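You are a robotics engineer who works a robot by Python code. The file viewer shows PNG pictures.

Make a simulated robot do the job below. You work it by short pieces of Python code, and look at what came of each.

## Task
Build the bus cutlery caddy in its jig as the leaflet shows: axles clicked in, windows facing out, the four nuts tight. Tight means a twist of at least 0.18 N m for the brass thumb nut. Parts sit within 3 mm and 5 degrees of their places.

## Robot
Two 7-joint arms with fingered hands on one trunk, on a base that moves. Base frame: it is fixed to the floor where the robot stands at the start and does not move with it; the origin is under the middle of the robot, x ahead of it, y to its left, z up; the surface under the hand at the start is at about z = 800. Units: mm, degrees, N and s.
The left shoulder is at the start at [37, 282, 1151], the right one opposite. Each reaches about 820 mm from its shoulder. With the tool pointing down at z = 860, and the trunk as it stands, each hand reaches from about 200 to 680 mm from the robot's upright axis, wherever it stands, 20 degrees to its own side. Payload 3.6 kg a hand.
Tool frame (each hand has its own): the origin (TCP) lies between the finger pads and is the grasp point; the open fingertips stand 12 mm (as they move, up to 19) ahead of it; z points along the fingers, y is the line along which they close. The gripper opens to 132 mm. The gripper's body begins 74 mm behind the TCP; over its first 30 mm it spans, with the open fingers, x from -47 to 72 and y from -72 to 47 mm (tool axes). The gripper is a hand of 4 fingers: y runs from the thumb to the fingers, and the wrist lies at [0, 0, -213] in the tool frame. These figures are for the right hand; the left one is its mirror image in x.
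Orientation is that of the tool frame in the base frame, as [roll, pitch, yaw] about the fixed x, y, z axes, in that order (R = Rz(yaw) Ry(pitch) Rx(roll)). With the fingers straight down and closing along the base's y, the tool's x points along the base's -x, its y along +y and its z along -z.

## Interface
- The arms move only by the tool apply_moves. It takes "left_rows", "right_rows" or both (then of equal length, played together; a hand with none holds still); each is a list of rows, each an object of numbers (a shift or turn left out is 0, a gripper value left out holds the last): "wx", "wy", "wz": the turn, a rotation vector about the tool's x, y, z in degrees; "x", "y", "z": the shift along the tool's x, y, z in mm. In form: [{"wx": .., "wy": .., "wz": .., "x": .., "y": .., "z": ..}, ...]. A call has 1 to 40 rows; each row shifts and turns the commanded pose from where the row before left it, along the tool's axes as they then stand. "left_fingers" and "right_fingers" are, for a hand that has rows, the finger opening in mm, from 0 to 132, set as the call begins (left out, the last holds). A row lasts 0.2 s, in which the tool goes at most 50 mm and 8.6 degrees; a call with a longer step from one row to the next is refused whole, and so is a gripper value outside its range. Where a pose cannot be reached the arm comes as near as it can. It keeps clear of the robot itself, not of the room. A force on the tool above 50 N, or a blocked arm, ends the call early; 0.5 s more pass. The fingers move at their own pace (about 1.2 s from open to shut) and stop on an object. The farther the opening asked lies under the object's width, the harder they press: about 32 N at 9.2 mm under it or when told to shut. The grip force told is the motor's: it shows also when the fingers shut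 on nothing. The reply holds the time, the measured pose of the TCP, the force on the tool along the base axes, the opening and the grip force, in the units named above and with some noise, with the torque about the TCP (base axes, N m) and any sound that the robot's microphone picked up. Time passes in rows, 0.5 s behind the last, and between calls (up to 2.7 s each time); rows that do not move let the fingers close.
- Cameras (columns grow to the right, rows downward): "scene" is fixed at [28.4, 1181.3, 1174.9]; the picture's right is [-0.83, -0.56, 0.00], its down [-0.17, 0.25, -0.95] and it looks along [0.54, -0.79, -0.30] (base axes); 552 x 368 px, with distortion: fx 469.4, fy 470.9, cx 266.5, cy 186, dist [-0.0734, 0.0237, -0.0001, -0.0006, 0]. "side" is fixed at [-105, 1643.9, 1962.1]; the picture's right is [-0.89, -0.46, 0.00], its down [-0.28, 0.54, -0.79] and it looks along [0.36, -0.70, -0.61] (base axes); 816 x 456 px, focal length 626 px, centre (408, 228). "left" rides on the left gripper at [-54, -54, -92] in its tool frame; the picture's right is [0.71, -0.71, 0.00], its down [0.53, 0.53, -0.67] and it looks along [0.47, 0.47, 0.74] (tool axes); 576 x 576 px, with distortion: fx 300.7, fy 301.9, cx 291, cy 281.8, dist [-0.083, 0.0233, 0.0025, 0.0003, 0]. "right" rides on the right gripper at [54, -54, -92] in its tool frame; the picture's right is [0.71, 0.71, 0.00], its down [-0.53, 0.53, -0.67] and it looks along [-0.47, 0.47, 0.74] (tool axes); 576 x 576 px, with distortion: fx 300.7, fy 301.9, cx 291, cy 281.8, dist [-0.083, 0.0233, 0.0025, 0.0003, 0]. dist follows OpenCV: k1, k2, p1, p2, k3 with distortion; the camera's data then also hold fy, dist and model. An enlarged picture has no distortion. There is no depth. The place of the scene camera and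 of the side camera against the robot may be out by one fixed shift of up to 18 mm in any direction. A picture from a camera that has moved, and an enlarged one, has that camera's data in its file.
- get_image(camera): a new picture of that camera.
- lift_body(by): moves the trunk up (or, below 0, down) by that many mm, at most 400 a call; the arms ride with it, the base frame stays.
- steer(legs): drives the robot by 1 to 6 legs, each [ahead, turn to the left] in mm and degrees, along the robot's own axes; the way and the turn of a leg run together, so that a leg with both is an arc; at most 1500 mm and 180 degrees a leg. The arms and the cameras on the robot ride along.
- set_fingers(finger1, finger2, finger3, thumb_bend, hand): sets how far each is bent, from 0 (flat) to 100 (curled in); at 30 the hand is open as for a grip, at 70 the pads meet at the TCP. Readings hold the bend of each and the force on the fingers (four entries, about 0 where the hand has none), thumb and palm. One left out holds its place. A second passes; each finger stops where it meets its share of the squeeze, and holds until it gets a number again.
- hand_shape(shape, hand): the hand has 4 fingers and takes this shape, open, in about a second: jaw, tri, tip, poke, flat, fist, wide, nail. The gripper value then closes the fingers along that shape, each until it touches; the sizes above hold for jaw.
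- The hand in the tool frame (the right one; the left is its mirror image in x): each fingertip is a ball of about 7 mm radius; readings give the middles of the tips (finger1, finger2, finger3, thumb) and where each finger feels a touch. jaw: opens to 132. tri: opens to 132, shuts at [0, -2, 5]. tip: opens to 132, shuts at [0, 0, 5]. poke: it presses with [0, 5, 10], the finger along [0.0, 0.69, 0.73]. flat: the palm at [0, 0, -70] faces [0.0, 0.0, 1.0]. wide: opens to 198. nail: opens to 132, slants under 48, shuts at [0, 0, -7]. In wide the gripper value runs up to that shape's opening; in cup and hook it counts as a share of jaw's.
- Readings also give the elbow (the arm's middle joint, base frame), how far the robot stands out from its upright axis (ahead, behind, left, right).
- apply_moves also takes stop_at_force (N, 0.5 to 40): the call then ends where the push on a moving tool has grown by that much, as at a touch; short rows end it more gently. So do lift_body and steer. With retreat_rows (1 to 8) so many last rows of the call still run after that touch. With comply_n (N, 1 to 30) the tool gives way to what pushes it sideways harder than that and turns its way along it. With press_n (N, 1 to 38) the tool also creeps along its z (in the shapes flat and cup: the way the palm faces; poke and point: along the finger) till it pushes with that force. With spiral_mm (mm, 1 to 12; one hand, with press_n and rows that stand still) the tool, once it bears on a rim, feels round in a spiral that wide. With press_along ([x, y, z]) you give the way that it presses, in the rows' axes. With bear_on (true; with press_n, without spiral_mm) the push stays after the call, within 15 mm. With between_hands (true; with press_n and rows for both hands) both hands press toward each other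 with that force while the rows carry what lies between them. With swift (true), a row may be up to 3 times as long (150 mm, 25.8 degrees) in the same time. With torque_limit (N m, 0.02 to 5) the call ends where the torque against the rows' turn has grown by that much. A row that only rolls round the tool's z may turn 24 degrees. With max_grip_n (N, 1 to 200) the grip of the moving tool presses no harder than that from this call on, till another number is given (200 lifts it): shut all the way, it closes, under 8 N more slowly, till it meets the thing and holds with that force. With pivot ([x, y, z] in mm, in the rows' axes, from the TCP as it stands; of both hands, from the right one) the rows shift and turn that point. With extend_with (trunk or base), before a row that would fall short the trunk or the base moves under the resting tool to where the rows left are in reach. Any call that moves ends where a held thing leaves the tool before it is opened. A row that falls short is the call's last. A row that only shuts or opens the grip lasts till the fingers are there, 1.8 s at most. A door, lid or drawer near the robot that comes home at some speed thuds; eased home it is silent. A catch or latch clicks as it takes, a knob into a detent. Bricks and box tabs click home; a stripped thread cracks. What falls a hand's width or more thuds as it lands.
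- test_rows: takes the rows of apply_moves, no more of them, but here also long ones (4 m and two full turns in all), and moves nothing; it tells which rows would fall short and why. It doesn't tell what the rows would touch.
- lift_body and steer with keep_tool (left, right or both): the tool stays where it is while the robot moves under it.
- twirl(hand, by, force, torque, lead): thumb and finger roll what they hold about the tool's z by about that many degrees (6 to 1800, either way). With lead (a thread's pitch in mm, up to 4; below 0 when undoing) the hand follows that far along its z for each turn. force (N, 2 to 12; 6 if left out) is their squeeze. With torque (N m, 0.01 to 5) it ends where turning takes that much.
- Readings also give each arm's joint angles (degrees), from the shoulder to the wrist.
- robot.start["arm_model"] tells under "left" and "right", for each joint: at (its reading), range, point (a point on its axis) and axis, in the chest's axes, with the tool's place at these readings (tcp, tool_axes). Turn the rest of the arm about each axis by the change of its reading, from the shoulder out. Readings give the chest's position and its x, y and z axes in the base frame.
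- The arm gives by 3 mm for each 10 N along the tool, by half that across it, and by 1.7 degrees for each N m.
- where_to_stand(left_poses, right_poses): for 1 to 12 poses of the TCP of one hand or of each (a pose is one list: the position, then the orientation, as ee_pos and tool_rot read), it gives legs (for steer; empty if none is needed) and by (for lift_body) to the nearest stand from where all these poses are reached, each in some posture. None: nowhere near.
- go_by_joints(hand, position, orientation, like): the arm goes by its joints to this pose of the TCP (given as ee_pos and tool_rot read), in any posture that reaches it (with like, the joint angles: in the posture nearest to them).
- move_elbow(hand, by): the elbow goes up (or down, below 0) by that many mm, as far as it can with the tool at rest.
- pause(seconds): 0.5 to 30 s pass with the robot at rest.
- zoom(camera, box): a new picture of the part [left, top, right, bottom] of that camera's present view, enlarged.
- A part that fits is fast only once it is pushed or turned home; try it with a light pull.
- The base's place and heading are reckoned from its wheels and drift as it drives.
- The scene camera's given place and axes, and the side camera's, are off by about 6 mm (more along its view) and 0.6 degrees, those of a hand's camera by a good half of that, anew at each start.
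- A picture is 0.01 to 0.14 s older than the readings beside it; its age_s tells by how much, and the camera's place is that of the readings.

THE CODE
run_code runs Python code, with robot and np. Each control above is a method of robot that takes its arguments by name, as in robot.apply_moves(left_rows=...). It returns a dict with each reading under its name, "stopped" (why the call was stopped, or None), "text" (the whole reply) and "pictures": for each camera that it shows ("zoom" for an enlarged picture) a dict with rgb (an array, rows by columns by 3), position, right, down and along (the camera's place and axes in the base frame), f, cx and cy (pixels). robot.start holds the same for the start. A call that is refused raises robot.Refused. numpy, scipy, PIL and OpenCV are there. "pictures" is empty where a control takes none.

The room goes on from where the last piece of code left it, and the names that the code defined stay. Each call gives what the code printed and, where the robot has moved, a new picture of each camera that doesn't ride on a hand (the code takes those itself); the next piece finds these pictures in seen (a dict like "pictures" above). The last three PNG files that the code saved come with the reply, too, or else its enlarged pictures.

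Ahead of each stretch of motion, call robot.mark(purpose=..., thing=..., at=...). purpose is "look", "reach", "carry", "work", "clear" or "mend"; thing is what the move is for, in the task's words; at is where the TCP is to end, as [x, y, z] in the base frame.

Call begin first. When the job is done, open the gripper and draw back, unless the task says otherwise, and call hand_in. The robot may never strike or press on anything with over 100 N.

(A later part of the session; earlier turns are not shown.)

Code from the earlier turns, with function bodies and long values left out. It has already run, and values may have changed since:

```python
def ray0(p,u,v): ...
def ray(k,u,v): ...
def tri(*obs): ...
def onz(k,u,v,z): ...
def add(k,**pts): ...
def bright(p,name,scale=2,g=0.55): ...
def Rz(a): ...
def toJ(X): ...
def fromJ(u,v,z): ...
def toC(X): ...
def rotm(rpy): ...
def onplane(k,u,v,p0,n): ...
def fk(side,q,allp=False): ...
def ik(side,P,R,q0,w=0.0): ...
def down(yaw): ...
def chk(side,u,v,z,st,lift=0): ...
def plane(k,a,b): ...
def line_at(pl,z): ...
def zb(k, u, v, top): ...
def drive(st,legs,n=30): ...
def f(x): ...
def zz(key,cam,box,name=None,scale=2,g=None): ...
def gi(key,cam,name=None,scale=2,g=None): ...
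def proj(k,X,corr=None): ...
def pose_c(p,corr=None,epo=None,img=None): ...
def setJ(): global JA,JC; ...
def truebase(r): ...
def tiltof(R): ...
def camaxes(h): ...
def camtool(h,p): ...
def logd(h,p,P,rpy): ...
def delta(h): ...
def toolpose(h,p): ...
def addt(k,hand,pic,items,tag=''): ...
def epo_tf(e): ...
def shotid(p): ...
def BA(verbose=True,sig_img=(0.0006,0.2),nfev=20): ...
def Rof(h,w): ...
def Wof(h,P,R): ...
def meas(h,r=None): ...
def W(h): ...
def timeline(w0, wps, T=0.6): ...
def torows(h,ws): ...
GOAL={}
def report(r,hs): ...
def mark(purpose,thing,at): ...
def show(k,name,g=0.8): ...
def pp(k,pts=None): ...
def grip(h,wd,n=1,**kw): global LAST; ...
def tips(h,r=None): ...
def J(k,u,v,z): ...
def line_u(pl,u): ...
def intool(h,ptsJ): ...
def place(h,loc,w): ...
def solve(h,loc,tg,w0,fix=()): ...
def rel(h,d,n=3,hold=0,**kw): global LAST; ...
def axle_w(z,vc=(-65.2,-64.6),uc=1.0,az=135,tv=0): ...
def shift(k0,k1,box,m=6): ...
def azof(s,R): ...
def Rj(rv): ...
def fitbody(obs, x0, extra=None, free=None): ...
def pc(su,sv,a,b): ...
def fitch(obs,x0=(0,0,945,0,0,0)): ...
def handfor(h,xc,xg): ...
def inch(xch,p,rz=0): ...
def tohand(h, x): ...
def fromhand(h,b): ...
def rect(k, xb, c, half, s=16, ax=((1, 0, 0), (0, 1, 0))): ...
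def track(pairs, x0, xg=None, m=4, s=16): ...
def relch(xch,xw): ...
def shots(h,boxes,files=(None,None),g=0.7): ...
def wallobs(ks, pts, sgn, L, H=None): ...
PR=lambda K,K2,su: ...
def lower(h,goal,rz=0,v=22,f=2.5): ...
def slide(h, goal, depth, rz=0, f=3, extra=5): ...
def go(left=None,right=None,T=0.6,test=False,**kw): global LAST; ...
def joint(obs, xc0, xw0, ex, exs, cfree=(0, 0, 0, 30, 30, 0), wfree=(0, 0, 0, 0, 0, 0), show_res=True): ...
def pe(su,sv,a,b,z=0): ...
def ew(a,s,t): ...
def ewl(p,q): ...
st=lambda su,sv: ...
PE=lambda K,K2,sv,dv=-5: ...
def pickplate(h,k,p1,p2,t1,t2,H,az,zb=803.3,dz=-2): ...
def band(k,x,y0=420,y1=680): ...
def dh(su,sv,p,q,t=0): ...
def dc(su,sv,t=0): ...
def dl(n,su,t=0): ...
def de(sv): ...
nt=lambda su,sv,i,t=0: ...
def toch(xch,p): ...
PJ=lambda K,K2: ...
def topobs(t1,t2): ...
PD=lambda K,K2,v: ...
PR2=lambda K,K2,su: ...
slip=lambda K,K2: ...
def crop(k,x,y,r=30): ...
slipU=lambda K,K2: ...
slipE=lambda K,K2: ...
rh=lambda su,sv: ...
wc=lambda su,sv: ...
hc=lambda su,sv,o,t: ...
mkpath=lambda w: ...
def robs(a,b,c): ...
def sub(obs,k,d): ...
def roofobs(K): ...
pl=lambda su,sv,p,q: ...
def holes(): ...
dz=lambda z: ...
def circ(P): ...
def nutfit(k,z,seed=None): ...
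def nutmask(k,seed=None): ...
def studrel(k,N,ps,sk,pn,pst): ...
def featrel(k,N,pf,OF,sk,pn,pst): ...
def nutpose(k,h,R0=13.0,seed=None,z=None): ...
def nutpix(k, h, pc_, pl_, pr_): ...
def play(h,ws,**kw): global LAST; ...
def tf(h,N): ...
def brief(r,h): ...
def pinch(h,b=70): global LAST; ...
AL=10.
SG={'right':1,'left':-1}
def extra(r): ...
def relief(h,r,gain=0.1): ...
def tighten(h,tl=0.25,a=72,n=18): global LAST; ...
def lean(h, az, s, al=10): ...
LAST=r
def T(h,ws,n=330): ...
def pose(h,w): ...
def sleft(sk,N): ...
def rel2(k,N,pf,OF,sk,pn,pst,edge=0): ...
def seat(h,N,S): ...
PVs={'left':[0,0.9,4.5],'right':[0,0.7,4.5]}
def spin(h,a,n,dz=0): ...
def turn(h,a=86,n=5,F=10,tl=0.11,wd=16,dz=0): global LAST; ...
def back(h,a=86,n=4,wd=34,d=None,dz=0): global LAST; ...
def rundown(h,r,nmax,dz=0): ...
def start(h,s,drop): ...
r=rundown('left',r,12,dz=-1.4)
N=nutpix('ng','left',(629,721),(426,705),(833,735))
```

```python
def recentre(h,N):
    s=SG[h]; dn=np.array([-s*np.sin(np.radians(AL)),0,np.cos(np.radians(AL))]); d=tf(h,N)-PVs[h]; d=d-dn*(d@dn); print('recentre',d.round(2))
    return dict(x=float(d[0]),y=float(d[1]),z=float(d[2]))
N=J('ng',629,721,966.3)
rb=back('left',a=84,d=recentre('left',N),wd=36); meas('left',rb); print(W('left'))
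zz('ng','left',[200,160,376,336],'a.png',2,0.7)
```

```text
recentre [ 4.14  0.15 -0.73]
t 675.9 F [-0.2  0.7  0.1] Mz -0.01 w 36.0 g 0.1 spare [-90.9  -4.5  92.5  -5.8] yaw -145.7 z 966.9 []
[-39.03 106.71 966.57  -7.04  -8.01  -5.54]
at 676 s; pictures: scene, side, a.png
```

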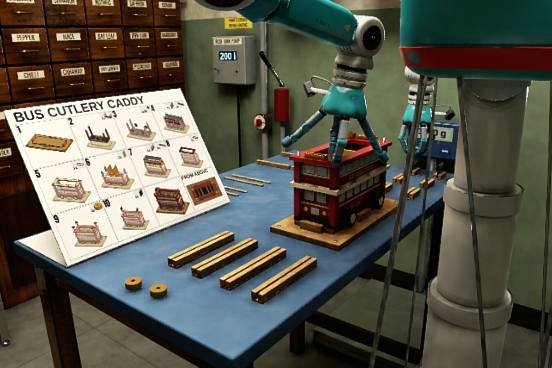

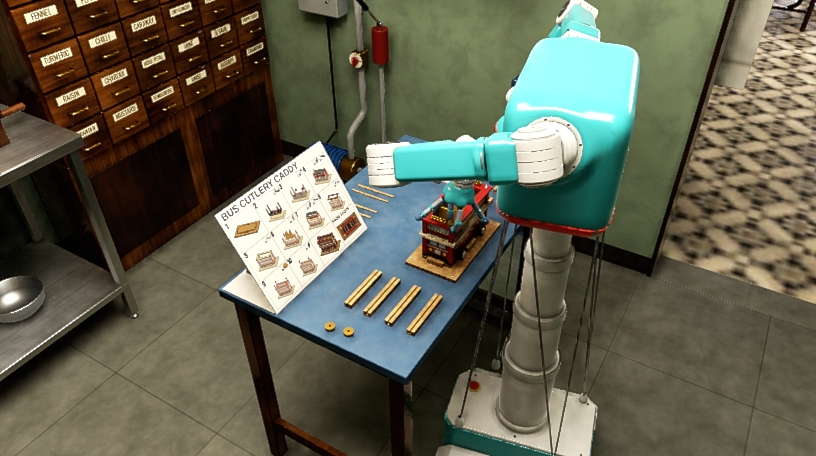

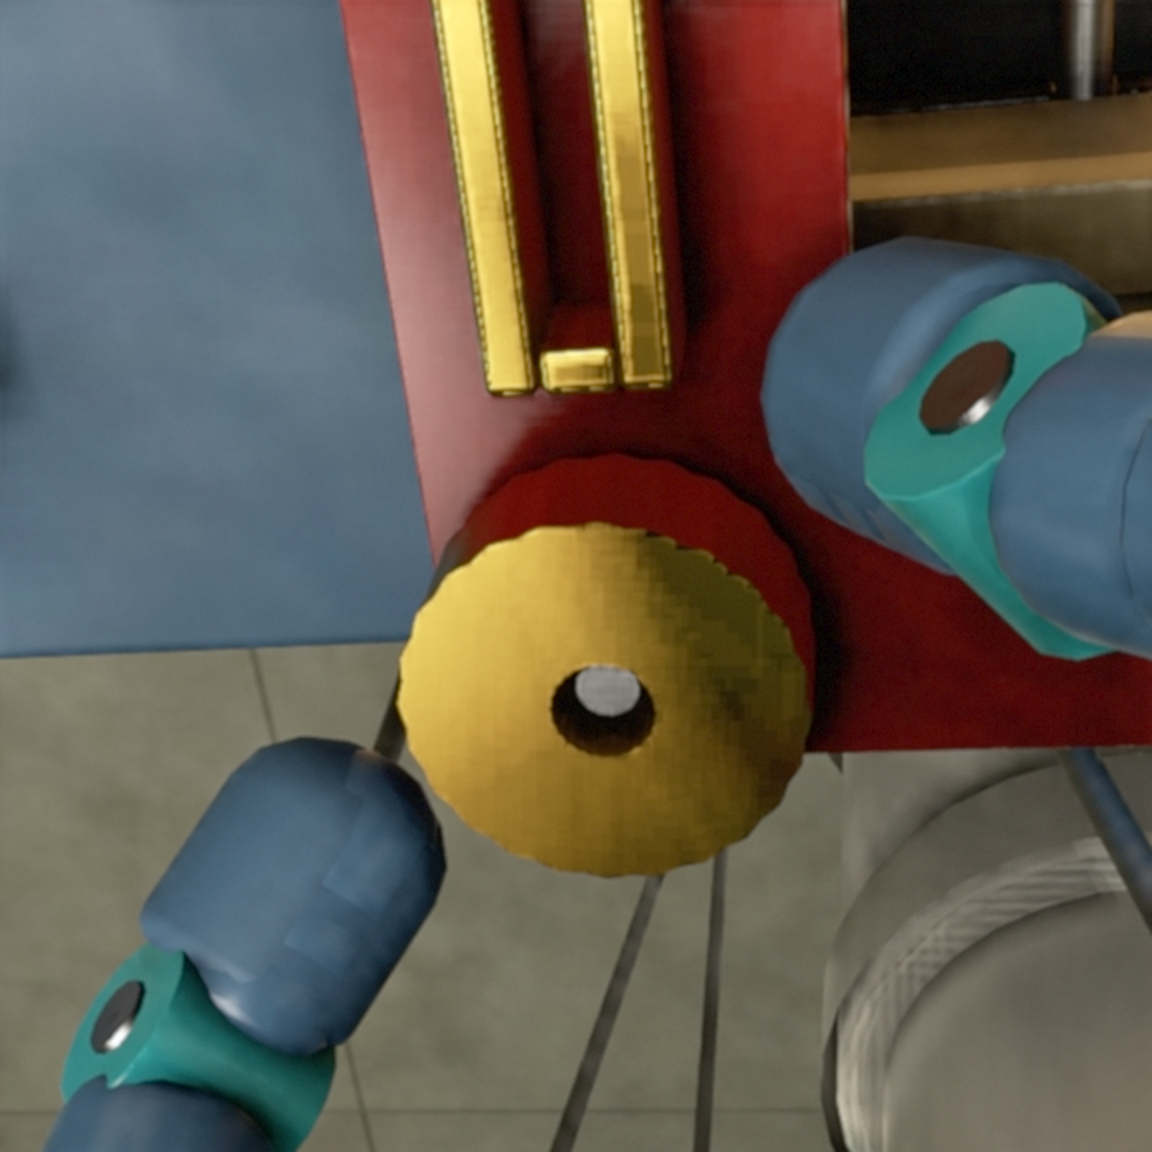

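```python
N=nutpix('ng','left',(604,710),(398,695),(812,722)); print(tf('left',N))
d=recentre('left',N)
def tighten(h,tl=0.28,a=80,n=16,d=None):
    global LAST
    r=robot.apply_moves(**{h+'_rows':([d] if d else [])+[{}]+spin(h,a,n),h+'_fingers':14},max_grip_n=28,torque_limit=tl,pivot=PVs[h]); LAST=r; brief(r,h)
    print('  moment',r[h+'_moment'],'ff',r[h+'_finger forces'],r.get(h+'_touch')); return r
d['z']-=0.5
r=tighten('left',d=d); meas('left',r); print(W('left'))
zz('nh','left',[200,160,376,336],'a.png',2,0.7); zz('s2','scene',[320,138,350,168],'c.png',2,0.6)
```

```text
nut top [-40.5  106.63 966.02] from TCP [-1.47 -0.08 -0.55]
[1.28 0.85 0.33]
recentre [ 1.96 -0.05 -0.35]
t 680.6 F [ 1.8 -1.4  0.8] Mz 0.21 w 22.6 g 28.0 spare [-75.8   4.2  75.7   4.4] yaw 165.1 z 966.3 ['stopped in row 13 (left hand): the torque grew by the amount asked; the commanded pose is now the measured one']
  moment [0.01, 0.0, 0.21] ff [0.0, 26.4, 0.0, 0.0, 27.3, 0.0] [None, [-0.4, 12.2, 3.3], None, [0.6, -11.5, 3.9]]
[-43.61 105.72 966.77 -56.2  -10.09   2.53]
at 681 s; pictures: scene, side, a.png, c.png
```

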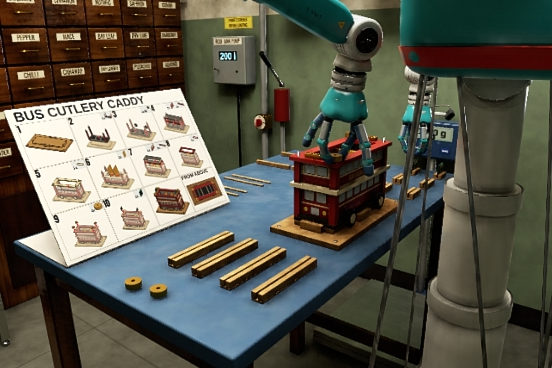

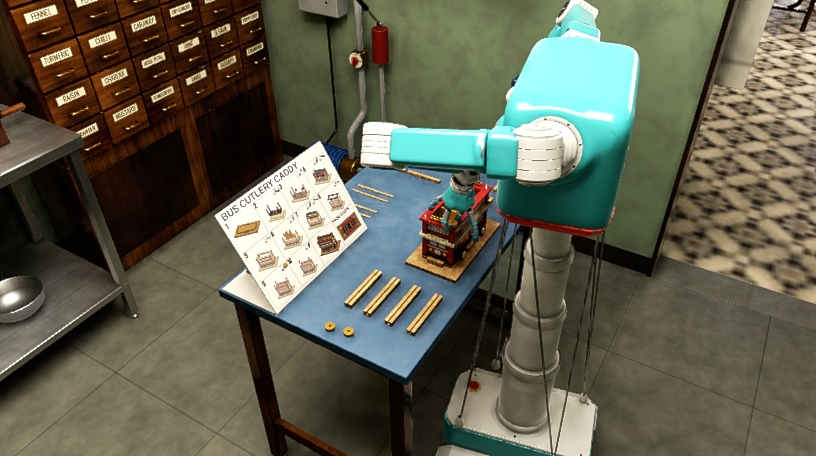

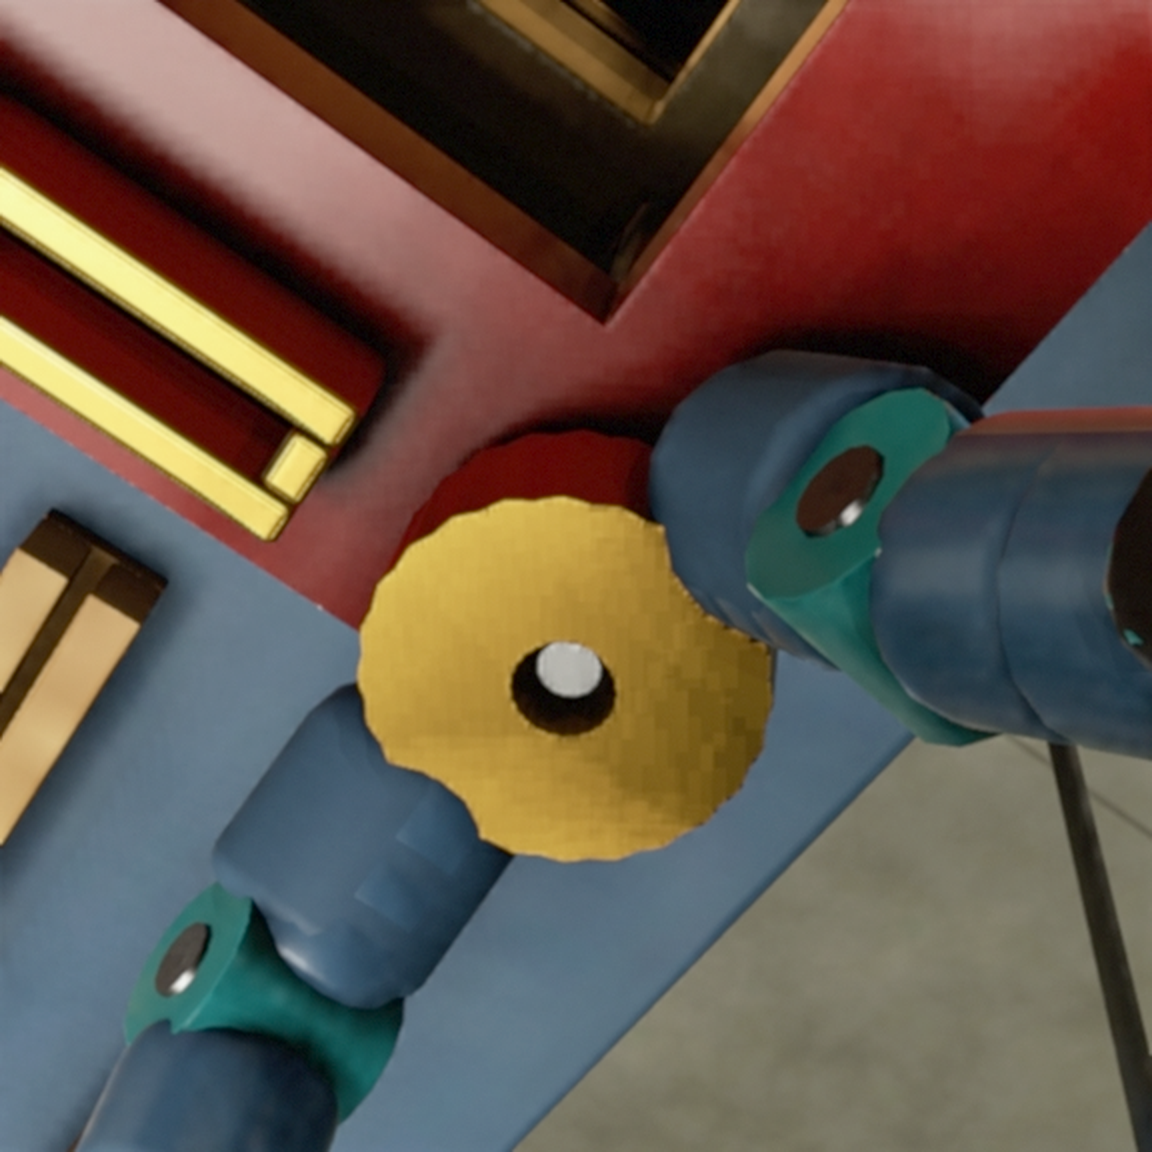

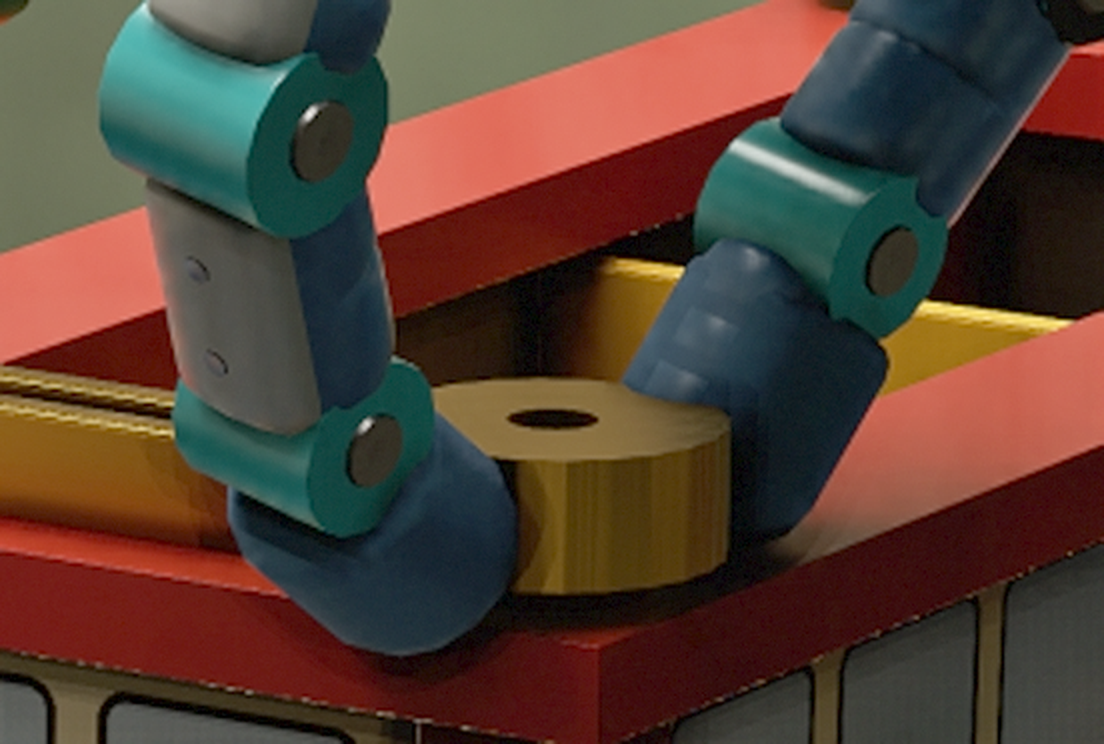

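```python
def nudge(h,tl=0.11):
    global LAST
    r=robot.apply_moves(**{h+'_rows':spin(h,12,4)},torque_limit=tl,pivot=PVs[h]); LAST=r; brief(r,h); print(r[h+'_moment'],r[h+'_finger forces'],r[h+'_touch']); meas(h,r); print(W(h)); return r
r=nudge('left')
zz('ni','left',[200,160,376,336],'a.png',2,0.7)
```

```text
t 682.1 F [ 1.7 -0.5  2.2] Mz 0.26 w 22.3 g 27.9 spare [-75.8   4.2  75.7   4.4] yaw 158.2 z 966.2 ['stopped in row 4 (left hand): the torque grew by the amount asked; the commanded pose is now the measured one']
[-0.01, 0.02, 0.26] [0.1, 26.9, 0.1, 0.0, 28.1, 0.1] [None, [0.4, 13.6, 3.8], None, [1.0, -12.2, 4.1]]
[-42.12 105.55 966.22 -63.14  -9.69   3.69]
at 682 s; pictures: scene, side, a.png
```

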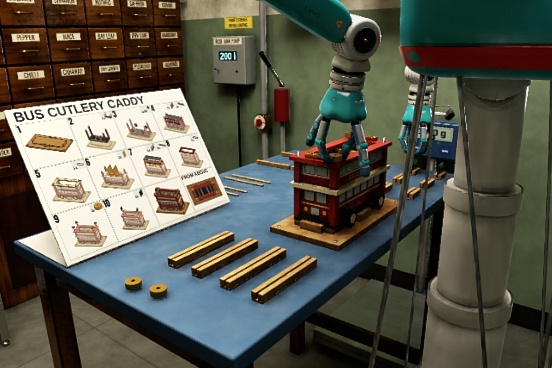

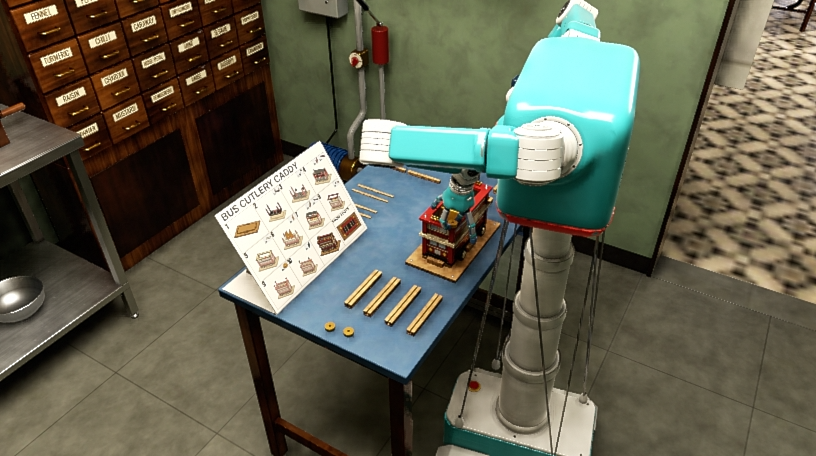

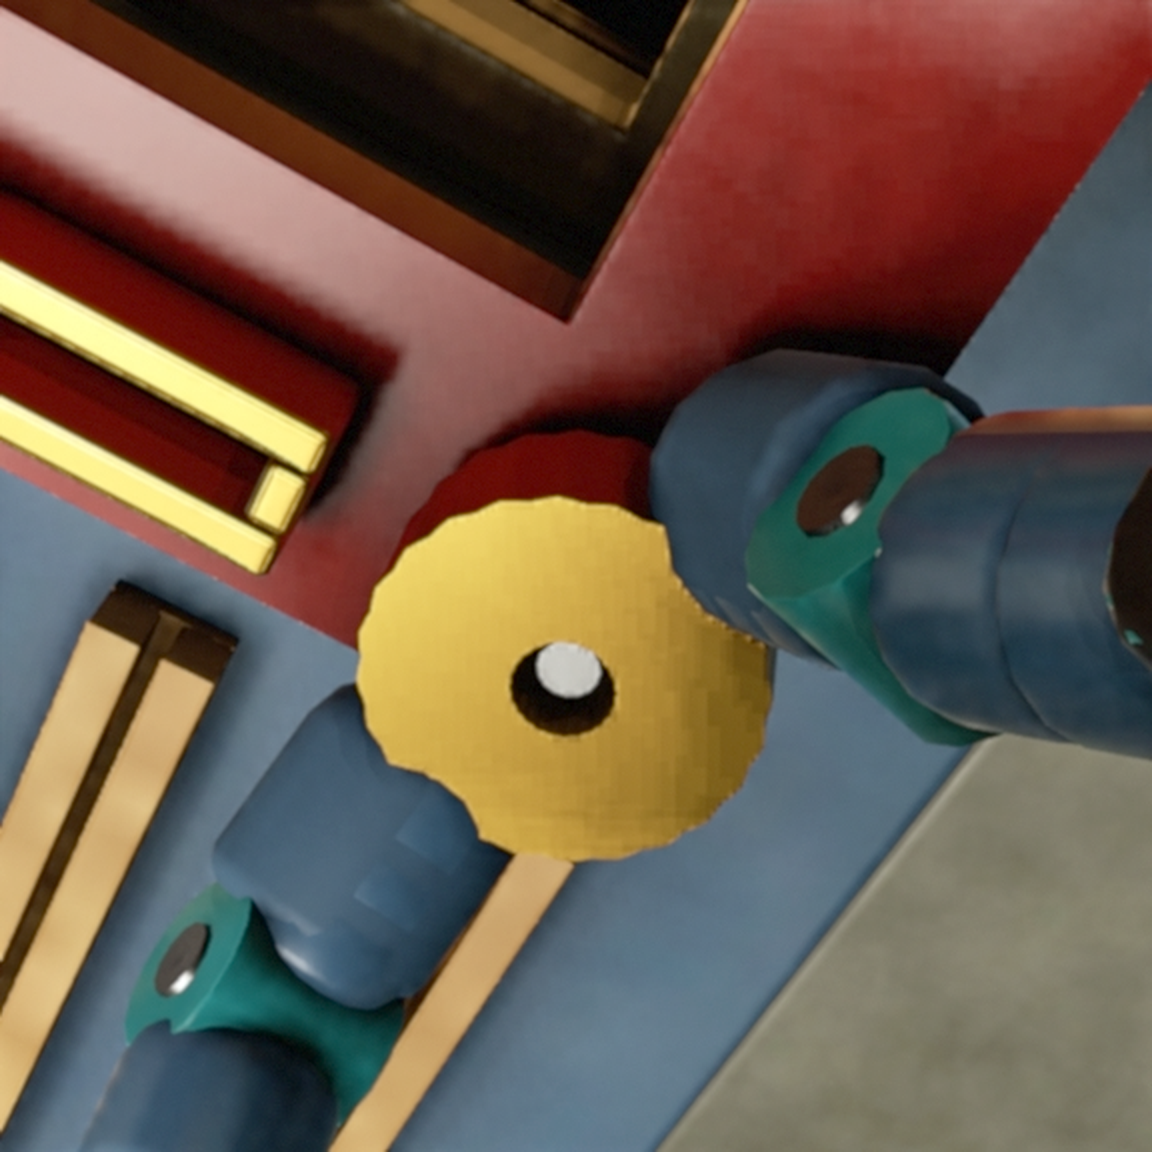

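```python
def gol(h,path,wd,T=0.6,**kw):
    # open (or shut) first, then flow along the path, in one call
    global LAST
    at,D=timeline(W(h),path,T); n=max(1,int(np.ceil(D/0.2-1e-6))); ws=[at(D*i/n) for i in range(n+1)]
    rows=[{}]+torows(h,ws); t=robot.test_rows(**{h+'_rows':rows})['text']
    if 'every row is in reach' not in t: raise RuntimeError(t)
    r=robot.apply_moves(**{h+'_rows':rows,h+'_fingers':wd},**kw); LAST=r; GOAL[h]=ws[-1]; report(r,[h]); return r
w=W('left')
mark('reach','brass thumb nut',(64,449.5,814))
path=[((w[0],w[1],992,*w[3:]),55),((-30,150,1000,-58,-4,2),130),((10,280,975,-52,0,0),220),((58,430,885,-46),220),((64,449.5,848,-45),110)]
r=gol('left',path,42)
zz('n3','left',[200,150,376,326],'a.png',2,0.7); zz('s','scene',[280,120,400,200],'c.png',2,0.6)
```

```text
t 686.9 stopped None
left W[ 68.38 448.02 849.04 -45.32  -0.06  -0.09] err[ 4.38 -1.48  1.04 -0.32 -0.06 -0.09] F[ 0.31 -0.18 -0.3 ] M[-0.05  0.02  0.01] w 40.9 g 0.1 q[  68   48 -115   80  -92   38  -54]
left joints allow a turn about the tool's z of: [110.0, -220.0]
at 687 s; pictures: scene, side, a.png, c.png
```

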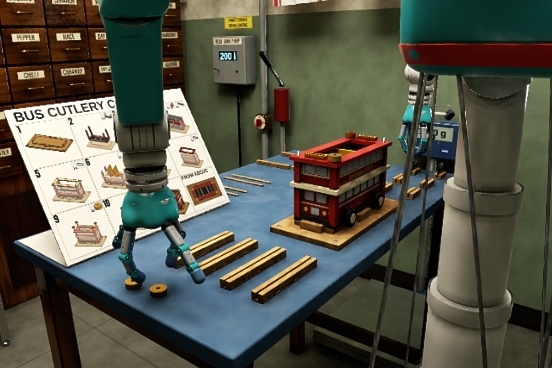

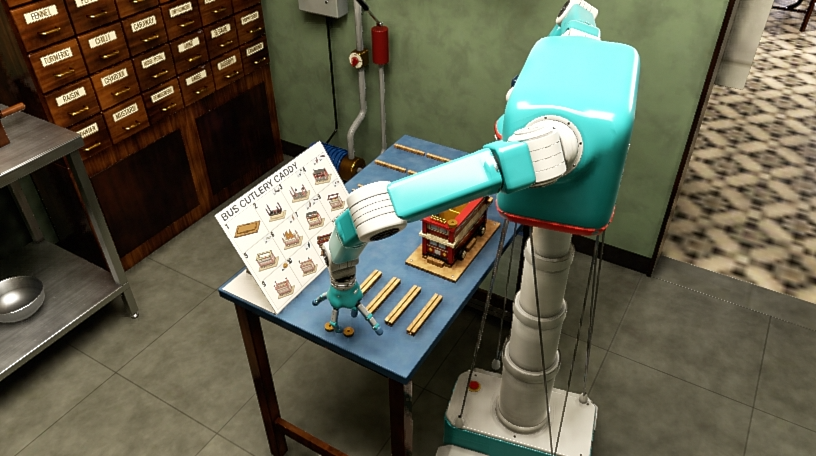

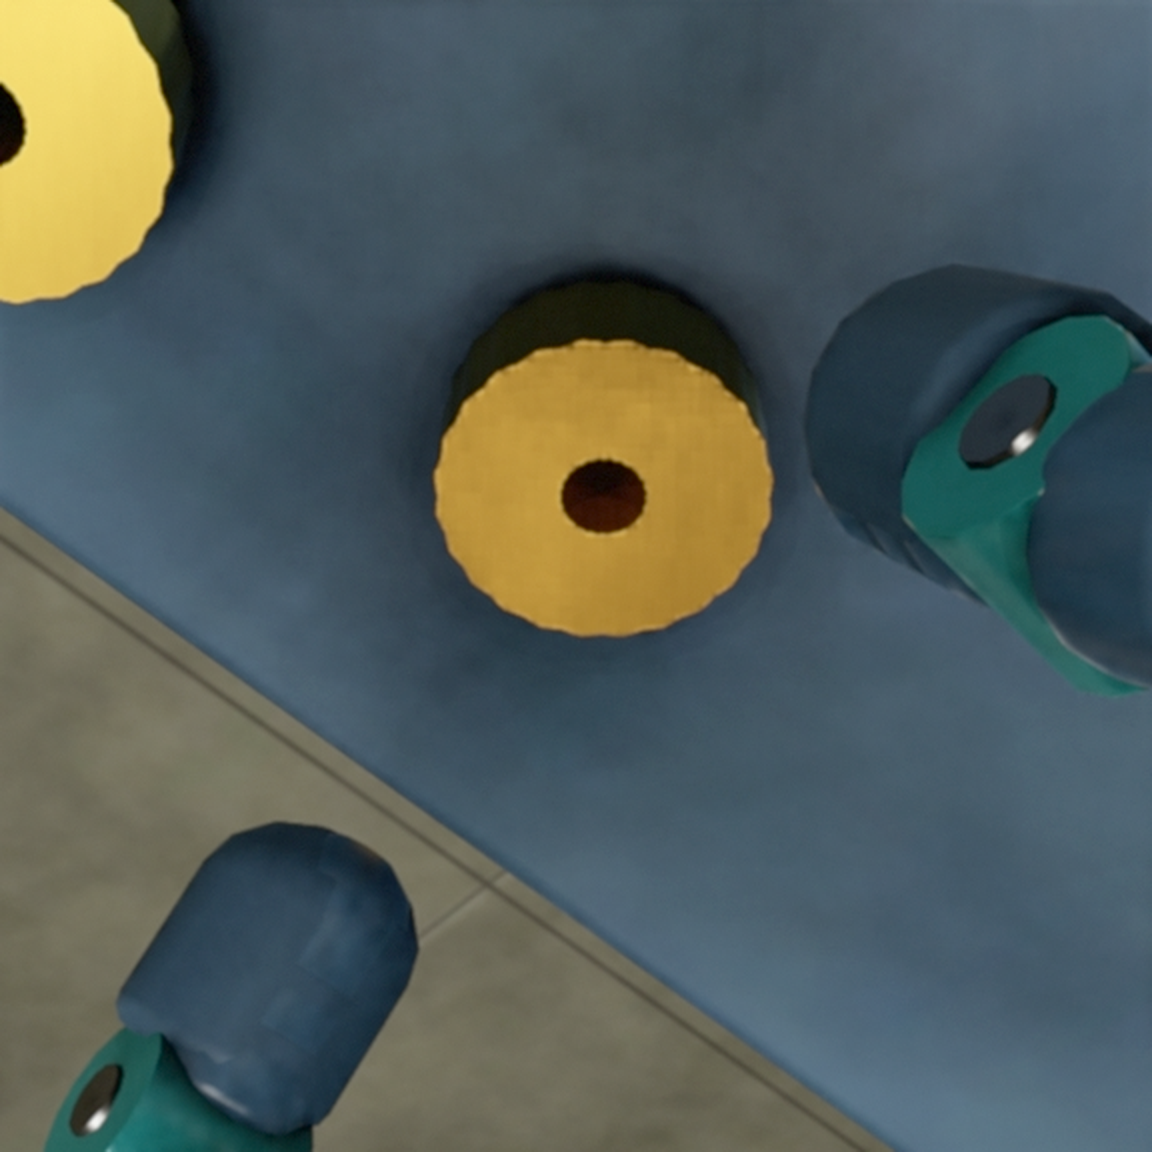

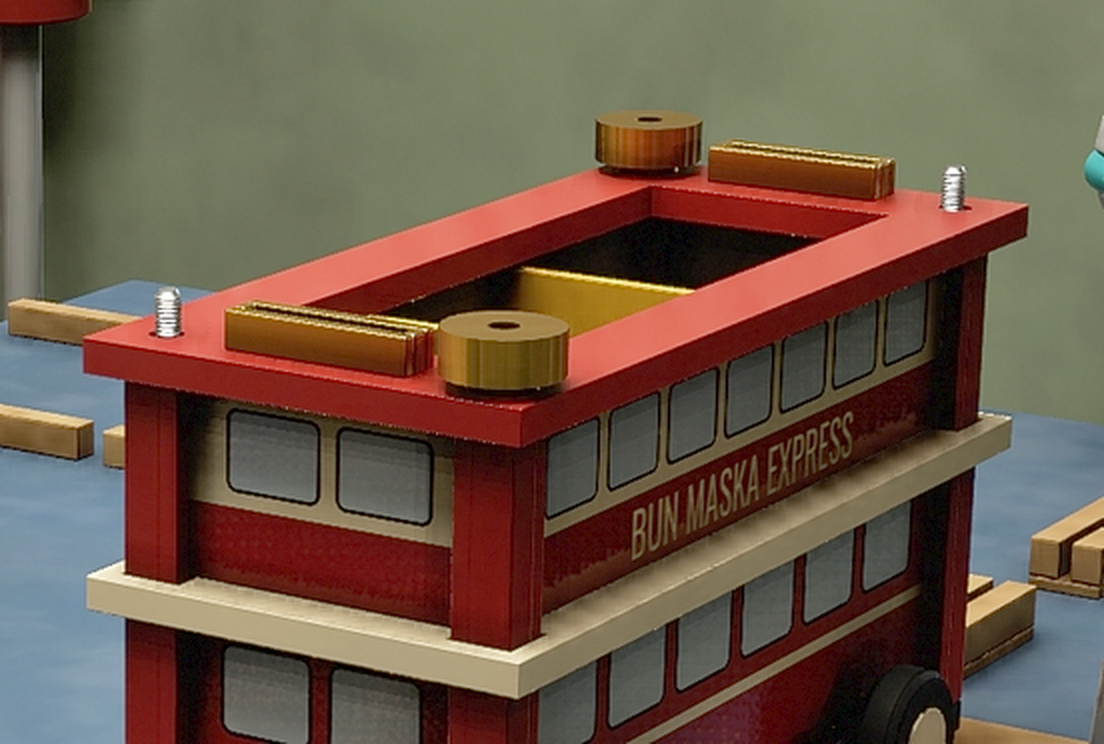

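```python
def picknut(h,k,seed,az):
    N=nutpose(k,h,seed=seed); o=nutfit(k,812.3,seed=seed)
    c=(o[0][:2]+N[:2])/2; wp=(c[0],c[1],(N[2]+812.3)/2+2.0,az,0,0)
    return go(**{h:[(wp,45)]},T=0.4)
r=picknut('left','n3',(604,590),-45)
zz('n3b','left',[200,170,376,346],'a.png',2,0.7)
w=W('left')
path=[((w[0],w[1],852,-45),90),((105,340,888,5),200),((127,215,888,45),200),((127,60,872,45),200),((126,30,822,45),90)]
print(go(left=path,test=2))
print(T('right',[(60,-250,990,250,0,0),(126,-50,990,315,0,0),(126,30,900,315,0,0),(126,30,813,315,0,0)]) and '')
```

```text
nut top [ 66.27 449.86 812.39] e 0.07 from TCP [ -2.11   1.84 -36.65]
n3 812.3 [ 66.23 449.9   13.01] 0.07
n3 812.3 [ 66.13 449.92   3.32] 0.03
t 688.4 stopped None
left W[ 66.08 449.85 812.56 -45.38   0.07   0.04] err[-0.17 -0.03 -1.79 -0.38  0.07  0.04] F[ 1.04 -0.53 -0.3 ] M[-0.01 -0.01 -0.03] w 40.9 g 0.0 q[  65   44 -116   73  -90   36  -57]
left joints allow a turn about the tool's z of: [110.0, -230.0]
24 rows
left hand would fall short: row 20, 21, 22, 23, 24 (row 20: the arm would meet the robot's body; short by 4.0 mm and 0.0 degrees; the last pose is in reach with the trunk moved by -150.0 mm; with extend_with the robot looks for a place from which the rows are in reach)
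[[ 66.1 449.8 812.6 -45.4   0.1   0. ]
 [ 66.1 449.8 815.7 -45.4   0.1   0. ]
 [ 66.1 449.8 824.4 -45.3   0.1   0. ]
 [ 66.7 448.  837.3 -44.3   0.    0. ]
 [ 69.3 440.7 849.9 -40.9   0.    0. ]
 [ 73.8 428.1 858.8 -35.1   0.    0. ]
 [ 79.8 411.1 864.7 -27.4   0.    0. ]
 [ 85.9 393.9 870.3 -19.5   0.    0. ]
 [ 92.  376.6 876.  -11.7   0.    0. ]
 [ 98.1 359.1 881.5  -3.8   0.    0. ]
 [103.7 339.6 885.4   4.1   0.    0. ]
 [108.7 317.8 887.6  11.9   0.    0. ]
 [113.1 293.8 888.   19.8   0.    0. ]
 [117.4 269.3 888.   27.6   0.    0. ]
 [121.7 244.4 887.9  35.3   0.    0. ]
 [124.8 215.8 886.8  41.    0.    0. ]
 [126.6 182.6 884.4  44.2   0.    0. ]
 [127.  145.  880.8  45.    0.    0. ]
 [127.  106.7 876.4  45.    0.    0. ]
 [126.9  76.3 869.2  45.    0.    0. ]
 [126.7  55.3 858.5  45.    0.    0. ]
 [126.4  43.4 844.4  45.    0.    0. ]
 [126.2  36.1 832.1  45.    0.    0. ]
 [126.1  31.6 824.7  45.    0.    0. ]
 [126.   30.  822.   45.    0.    0. ]]
False
every row is in reach
at 688 s; pictures: scene, side, a.png
```

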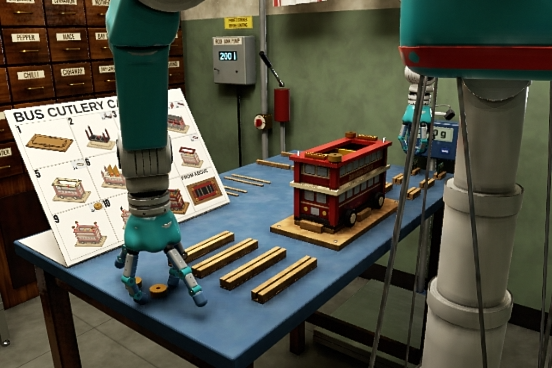

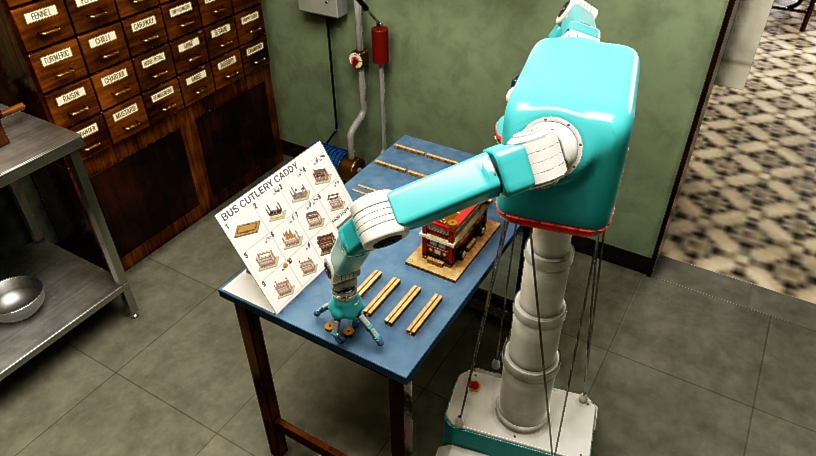

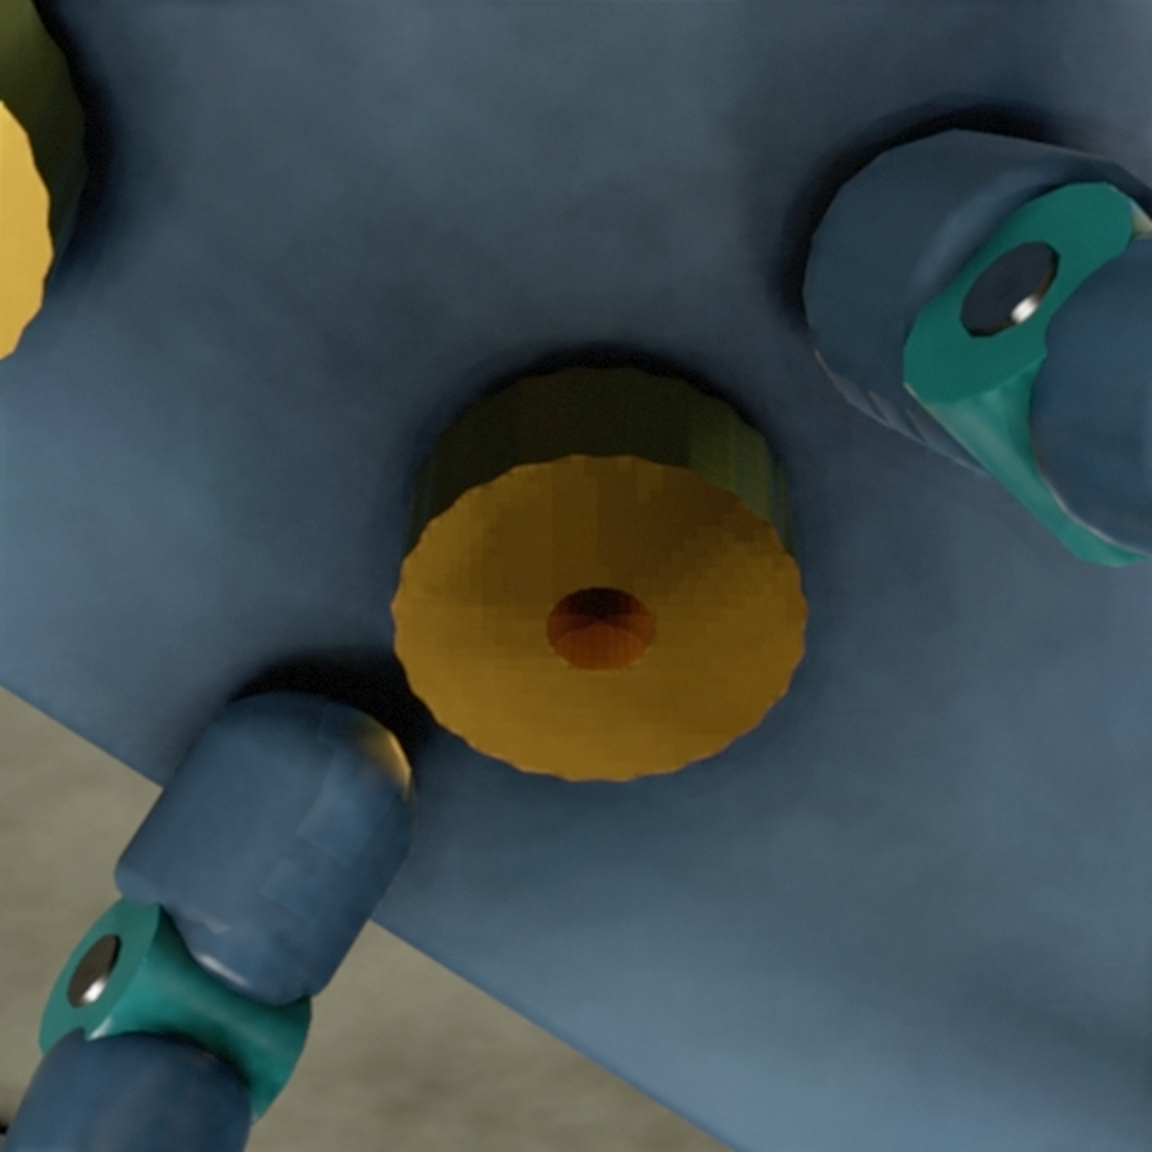

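```python
def ok(h,ws):
    return 'every row is in reach' in robot.test_rows(**{h+'_rows':torows(h,[np.array(x,float) for x in [W(h)]+ws])})['text']
for u in (124,):
    for v in (50,65,80,95,110,125):
        l=ok('left',[(66,450,860,-45,0,0),(105,340,888,5,0,0),(u,215,888,45,0,0),(u,v,870,45,0,0),(u,v,812,45,0,0)])
        rr=ok('right',[(60,-250,990,250,0,0),(u,-50,990,315,0,0),(u,v,900,315,0,0),(u,v,812,315,0,0)])
        print(u,v,l,rr)
for (u,v) in [(43,0),(43,30),(43,-20),(-43,0),(-43,-20)]:
    print(u,v,ok('left',[(66,450,860,-45,0,0),(40,250,1000,-10,0,0),(u,v,1000,0,0,0),(u,v,968,0,0,0)]),ok('right',[(40,-250,990,220,0,0),(40,-100,1000,264,0,0),(u,v,1000,264,0,0),(u,v,968,264,0,0)]))
```

```text
124 50 False True
124 65 False True
124 80 False True
124 95 True True
124 110 True True
124 125 True True
43 0 True True
43 30 True True
43 -20 True True
-43 0 True True
-43 -20 True True
at 688 s; pictures: scene, side
```

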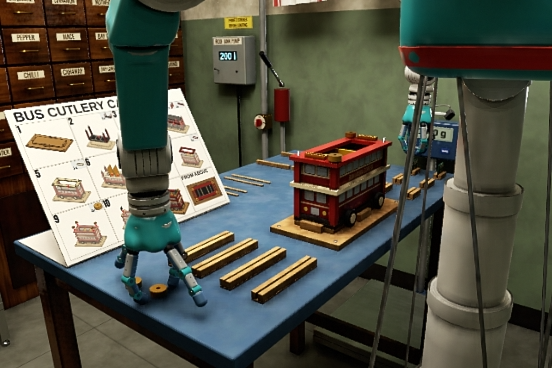

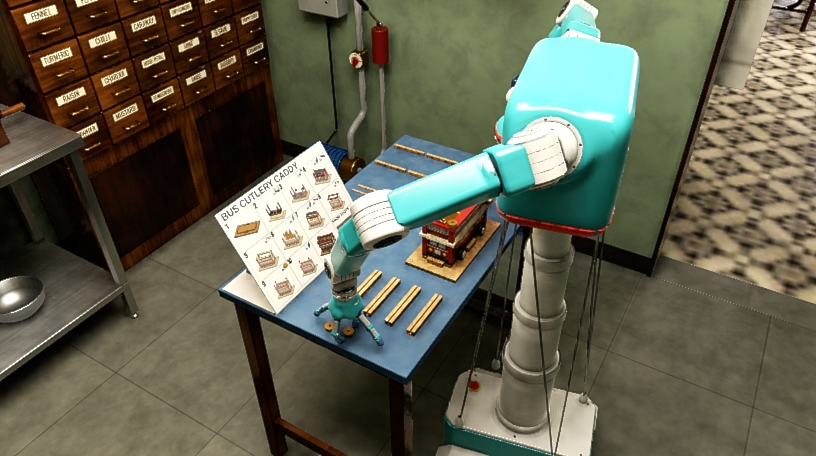

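```python
r=grip('left',0,n=1,max_grip_n=10)
w=W('left')
mark('carry','brass thumb nut',(127,103,814))
path=[((w[0],w[1],852,-45),90),((105,350,888,3),200),((129,215,885,45),200),((128,120,860,45),150),((127,103,821,45),70)]
r=go(left=path)
w=W('left')
r=go(left=[((127,103,811,45,0,0),10)],T=0.2,stop_at_force=2); tips('left',r)
zz('s','scene',[230,160,320,220],'c.png',2,0.6)
```

```text
t 690.1 stopped None
left W[ 66.07 450.2  812.59 -45.39   0.06   0.02] err[-0.18  0.32 -1.76 -0.39  0.06  0.02] F[-0.33  0.48  0.1 ] M[0.01 0.   0.  ] w 20.4 g 10.1 q[  65   44 -116   73  -90   36  -57]
left joints allow a turn about the tool's z of: [110.0, -230.0]
tips [[-88.1, -0.4, -3.6], [0.7, 14.7, 5.8], [86.4, 0.6, -2.1], [0.2, -16.8, 5.2]] forces [0.1, 8.7, 0.0, 0.0, 8.7, 0.1] bend [15.0, 65.0, 16.0, 63.0] {'left_touch': [None, [0.2, 10.7, 4.1], None, [0.3, -12.8, 4.7]]}
t 695.2 stopped None
left W[126.49 104.2  823.07  45.39  -0.21   0.03] err[-0.51  1.2   2.07  0.39 -0.21  0.03] F[-0.56  0.87 -0.1 ] M[0.06 0.   0.02] w 20.3 g 9.7 q[  68   -5 -107   42  -90   53   53]
left joints allow a turn about the tool's z of: [220.0, -120.0]
t 697.5 stopped stopped in row 8 (left hand): the force on the tool changed by as much as was asked; the commanded pose now lies on the row's line, as far along as the tool got
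left W[127.02 102.77 812.59  44.84  -0.2   -0.03] err[ 0.02 -0.23  1.59 -0.16 -0.2  -0.03] F[0.19 0.21 1.7 ] M[ 0.02  0.   -0.03] w 20.3 g 9.9 q[  66   -7 -107   36  -90   53   49]
left joints allow a turn about the tool's z of: [220.0, -120.0]
stopped in row 8 (left hand): the force on the tool changed by as much as was asked; the commanded pose now lies on the row's line, as far along as the tool got
tips [[-75.3, 0.4, 4.3], [0.7, 14.7, 5.8], [76.3, 0.0, 3.7], [0.2, -16.8, 5.2]] forces [0.0, 10.3, 0.1, 0.0, 9.4, 0.0] bend [28.0, 65.0, 27.0, 63.0] {'left_touch': [None, [0.7, 12.6, 6.9], None, [-0.2, -12.7, 5.1]]}
at 697 s; pictures: scene, side, c.png
```

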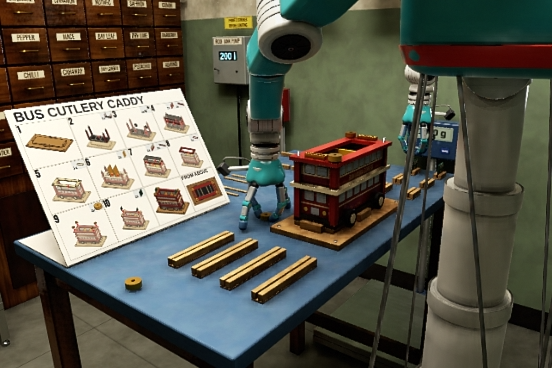

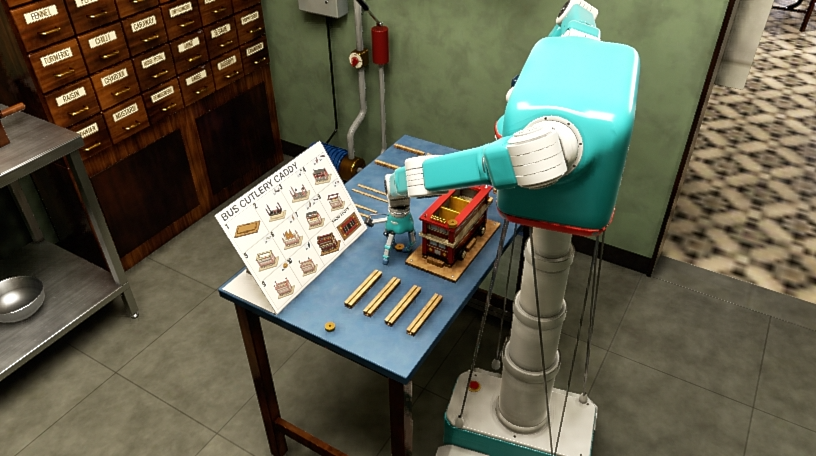

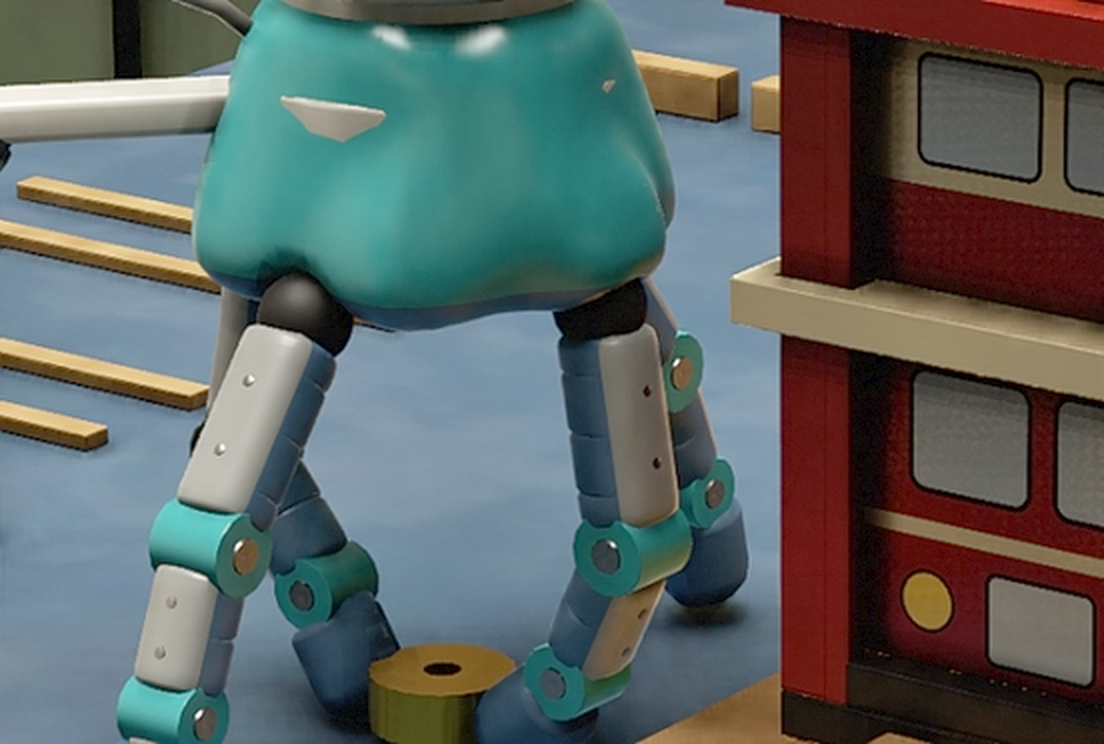

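```python
import inspect
print(W('left'),W('right'))
def relief(h,r,gain=0): return dict(x=0.,y=0.,z=0.)
mark('reach','brass thumb nut',(117,458.5,848))
r=gol('left',[((127,103,860,45,0,0),80),((129,215,885,45,0,0),200),((115,350,888,3,0,0),200),((116.5,458.3,848,-45,0,0),120)],42)
zz('n2a','left',[200,150,376,326],'n2a.png',1)
```

```text
[127.02 102.77 812.59  44.84  -0.2   -0.03] [   4.31 -426.27  872.36  180.46   -0.16   -0.08]
t 703.9 stopped None
left W[116.81 457.35 846.36 -45.44   0.25   0.2 ] err[ 0.31 -0.95 -1.64 -0.44  0.25  0.2 ] F[-0.71  0.15  0.9 ] M[0.02 0.05 0.  ] w 42.1 g 0.0 q[  64   43 -105   64  -84   46  -68]
left joints allow a turn about the tool's z of: [100.0, -260.0]
at 704 s; pictures: scene, side, n2a.png
```

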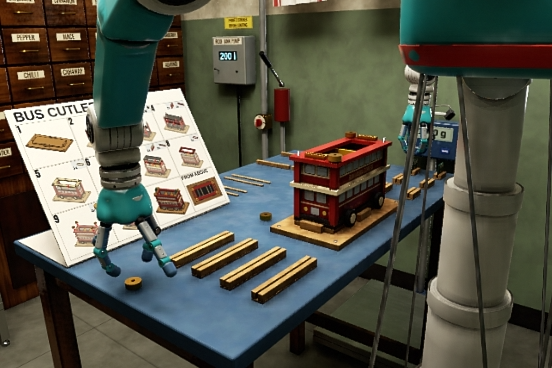

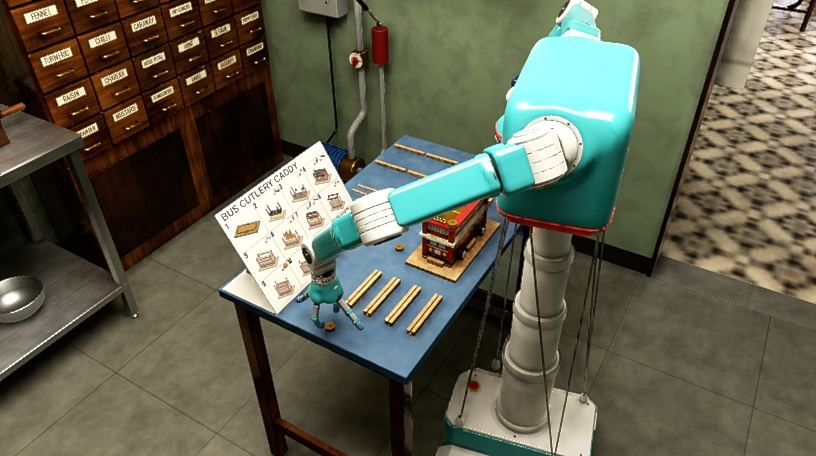

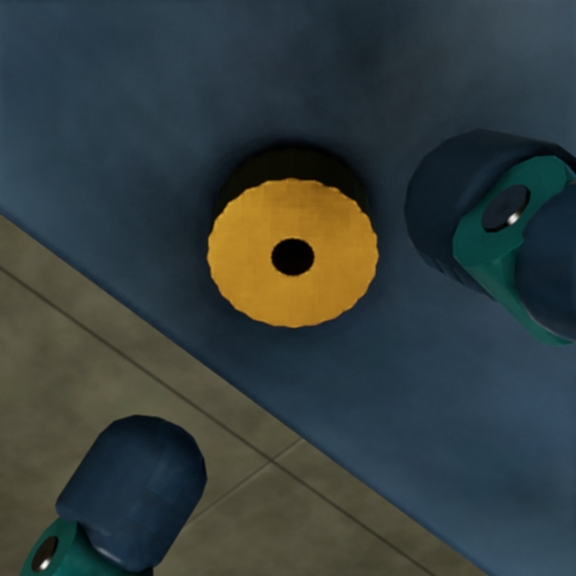

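```python
N=nutpose('n2a','left',seed=(250,250)); o=nutfit('n2a',812.3,seed=(250,250)); print(o)
```

```text
nut top [162.95 425.11 936.96] e 0.83 from TCP [ 46.14 -32.24  90.6 ]
n2a 812.3 [ -66.36 1118.43  714.12] 28.49
n2a 812.3 [ 38.5  457.79  44.79] 5.71
[array([ -66.36, 1118.43,  714.12]), array([ 38.5 , 457.79,  44.79])]
at 704 s; pictures: none, as the robot has not moved
```

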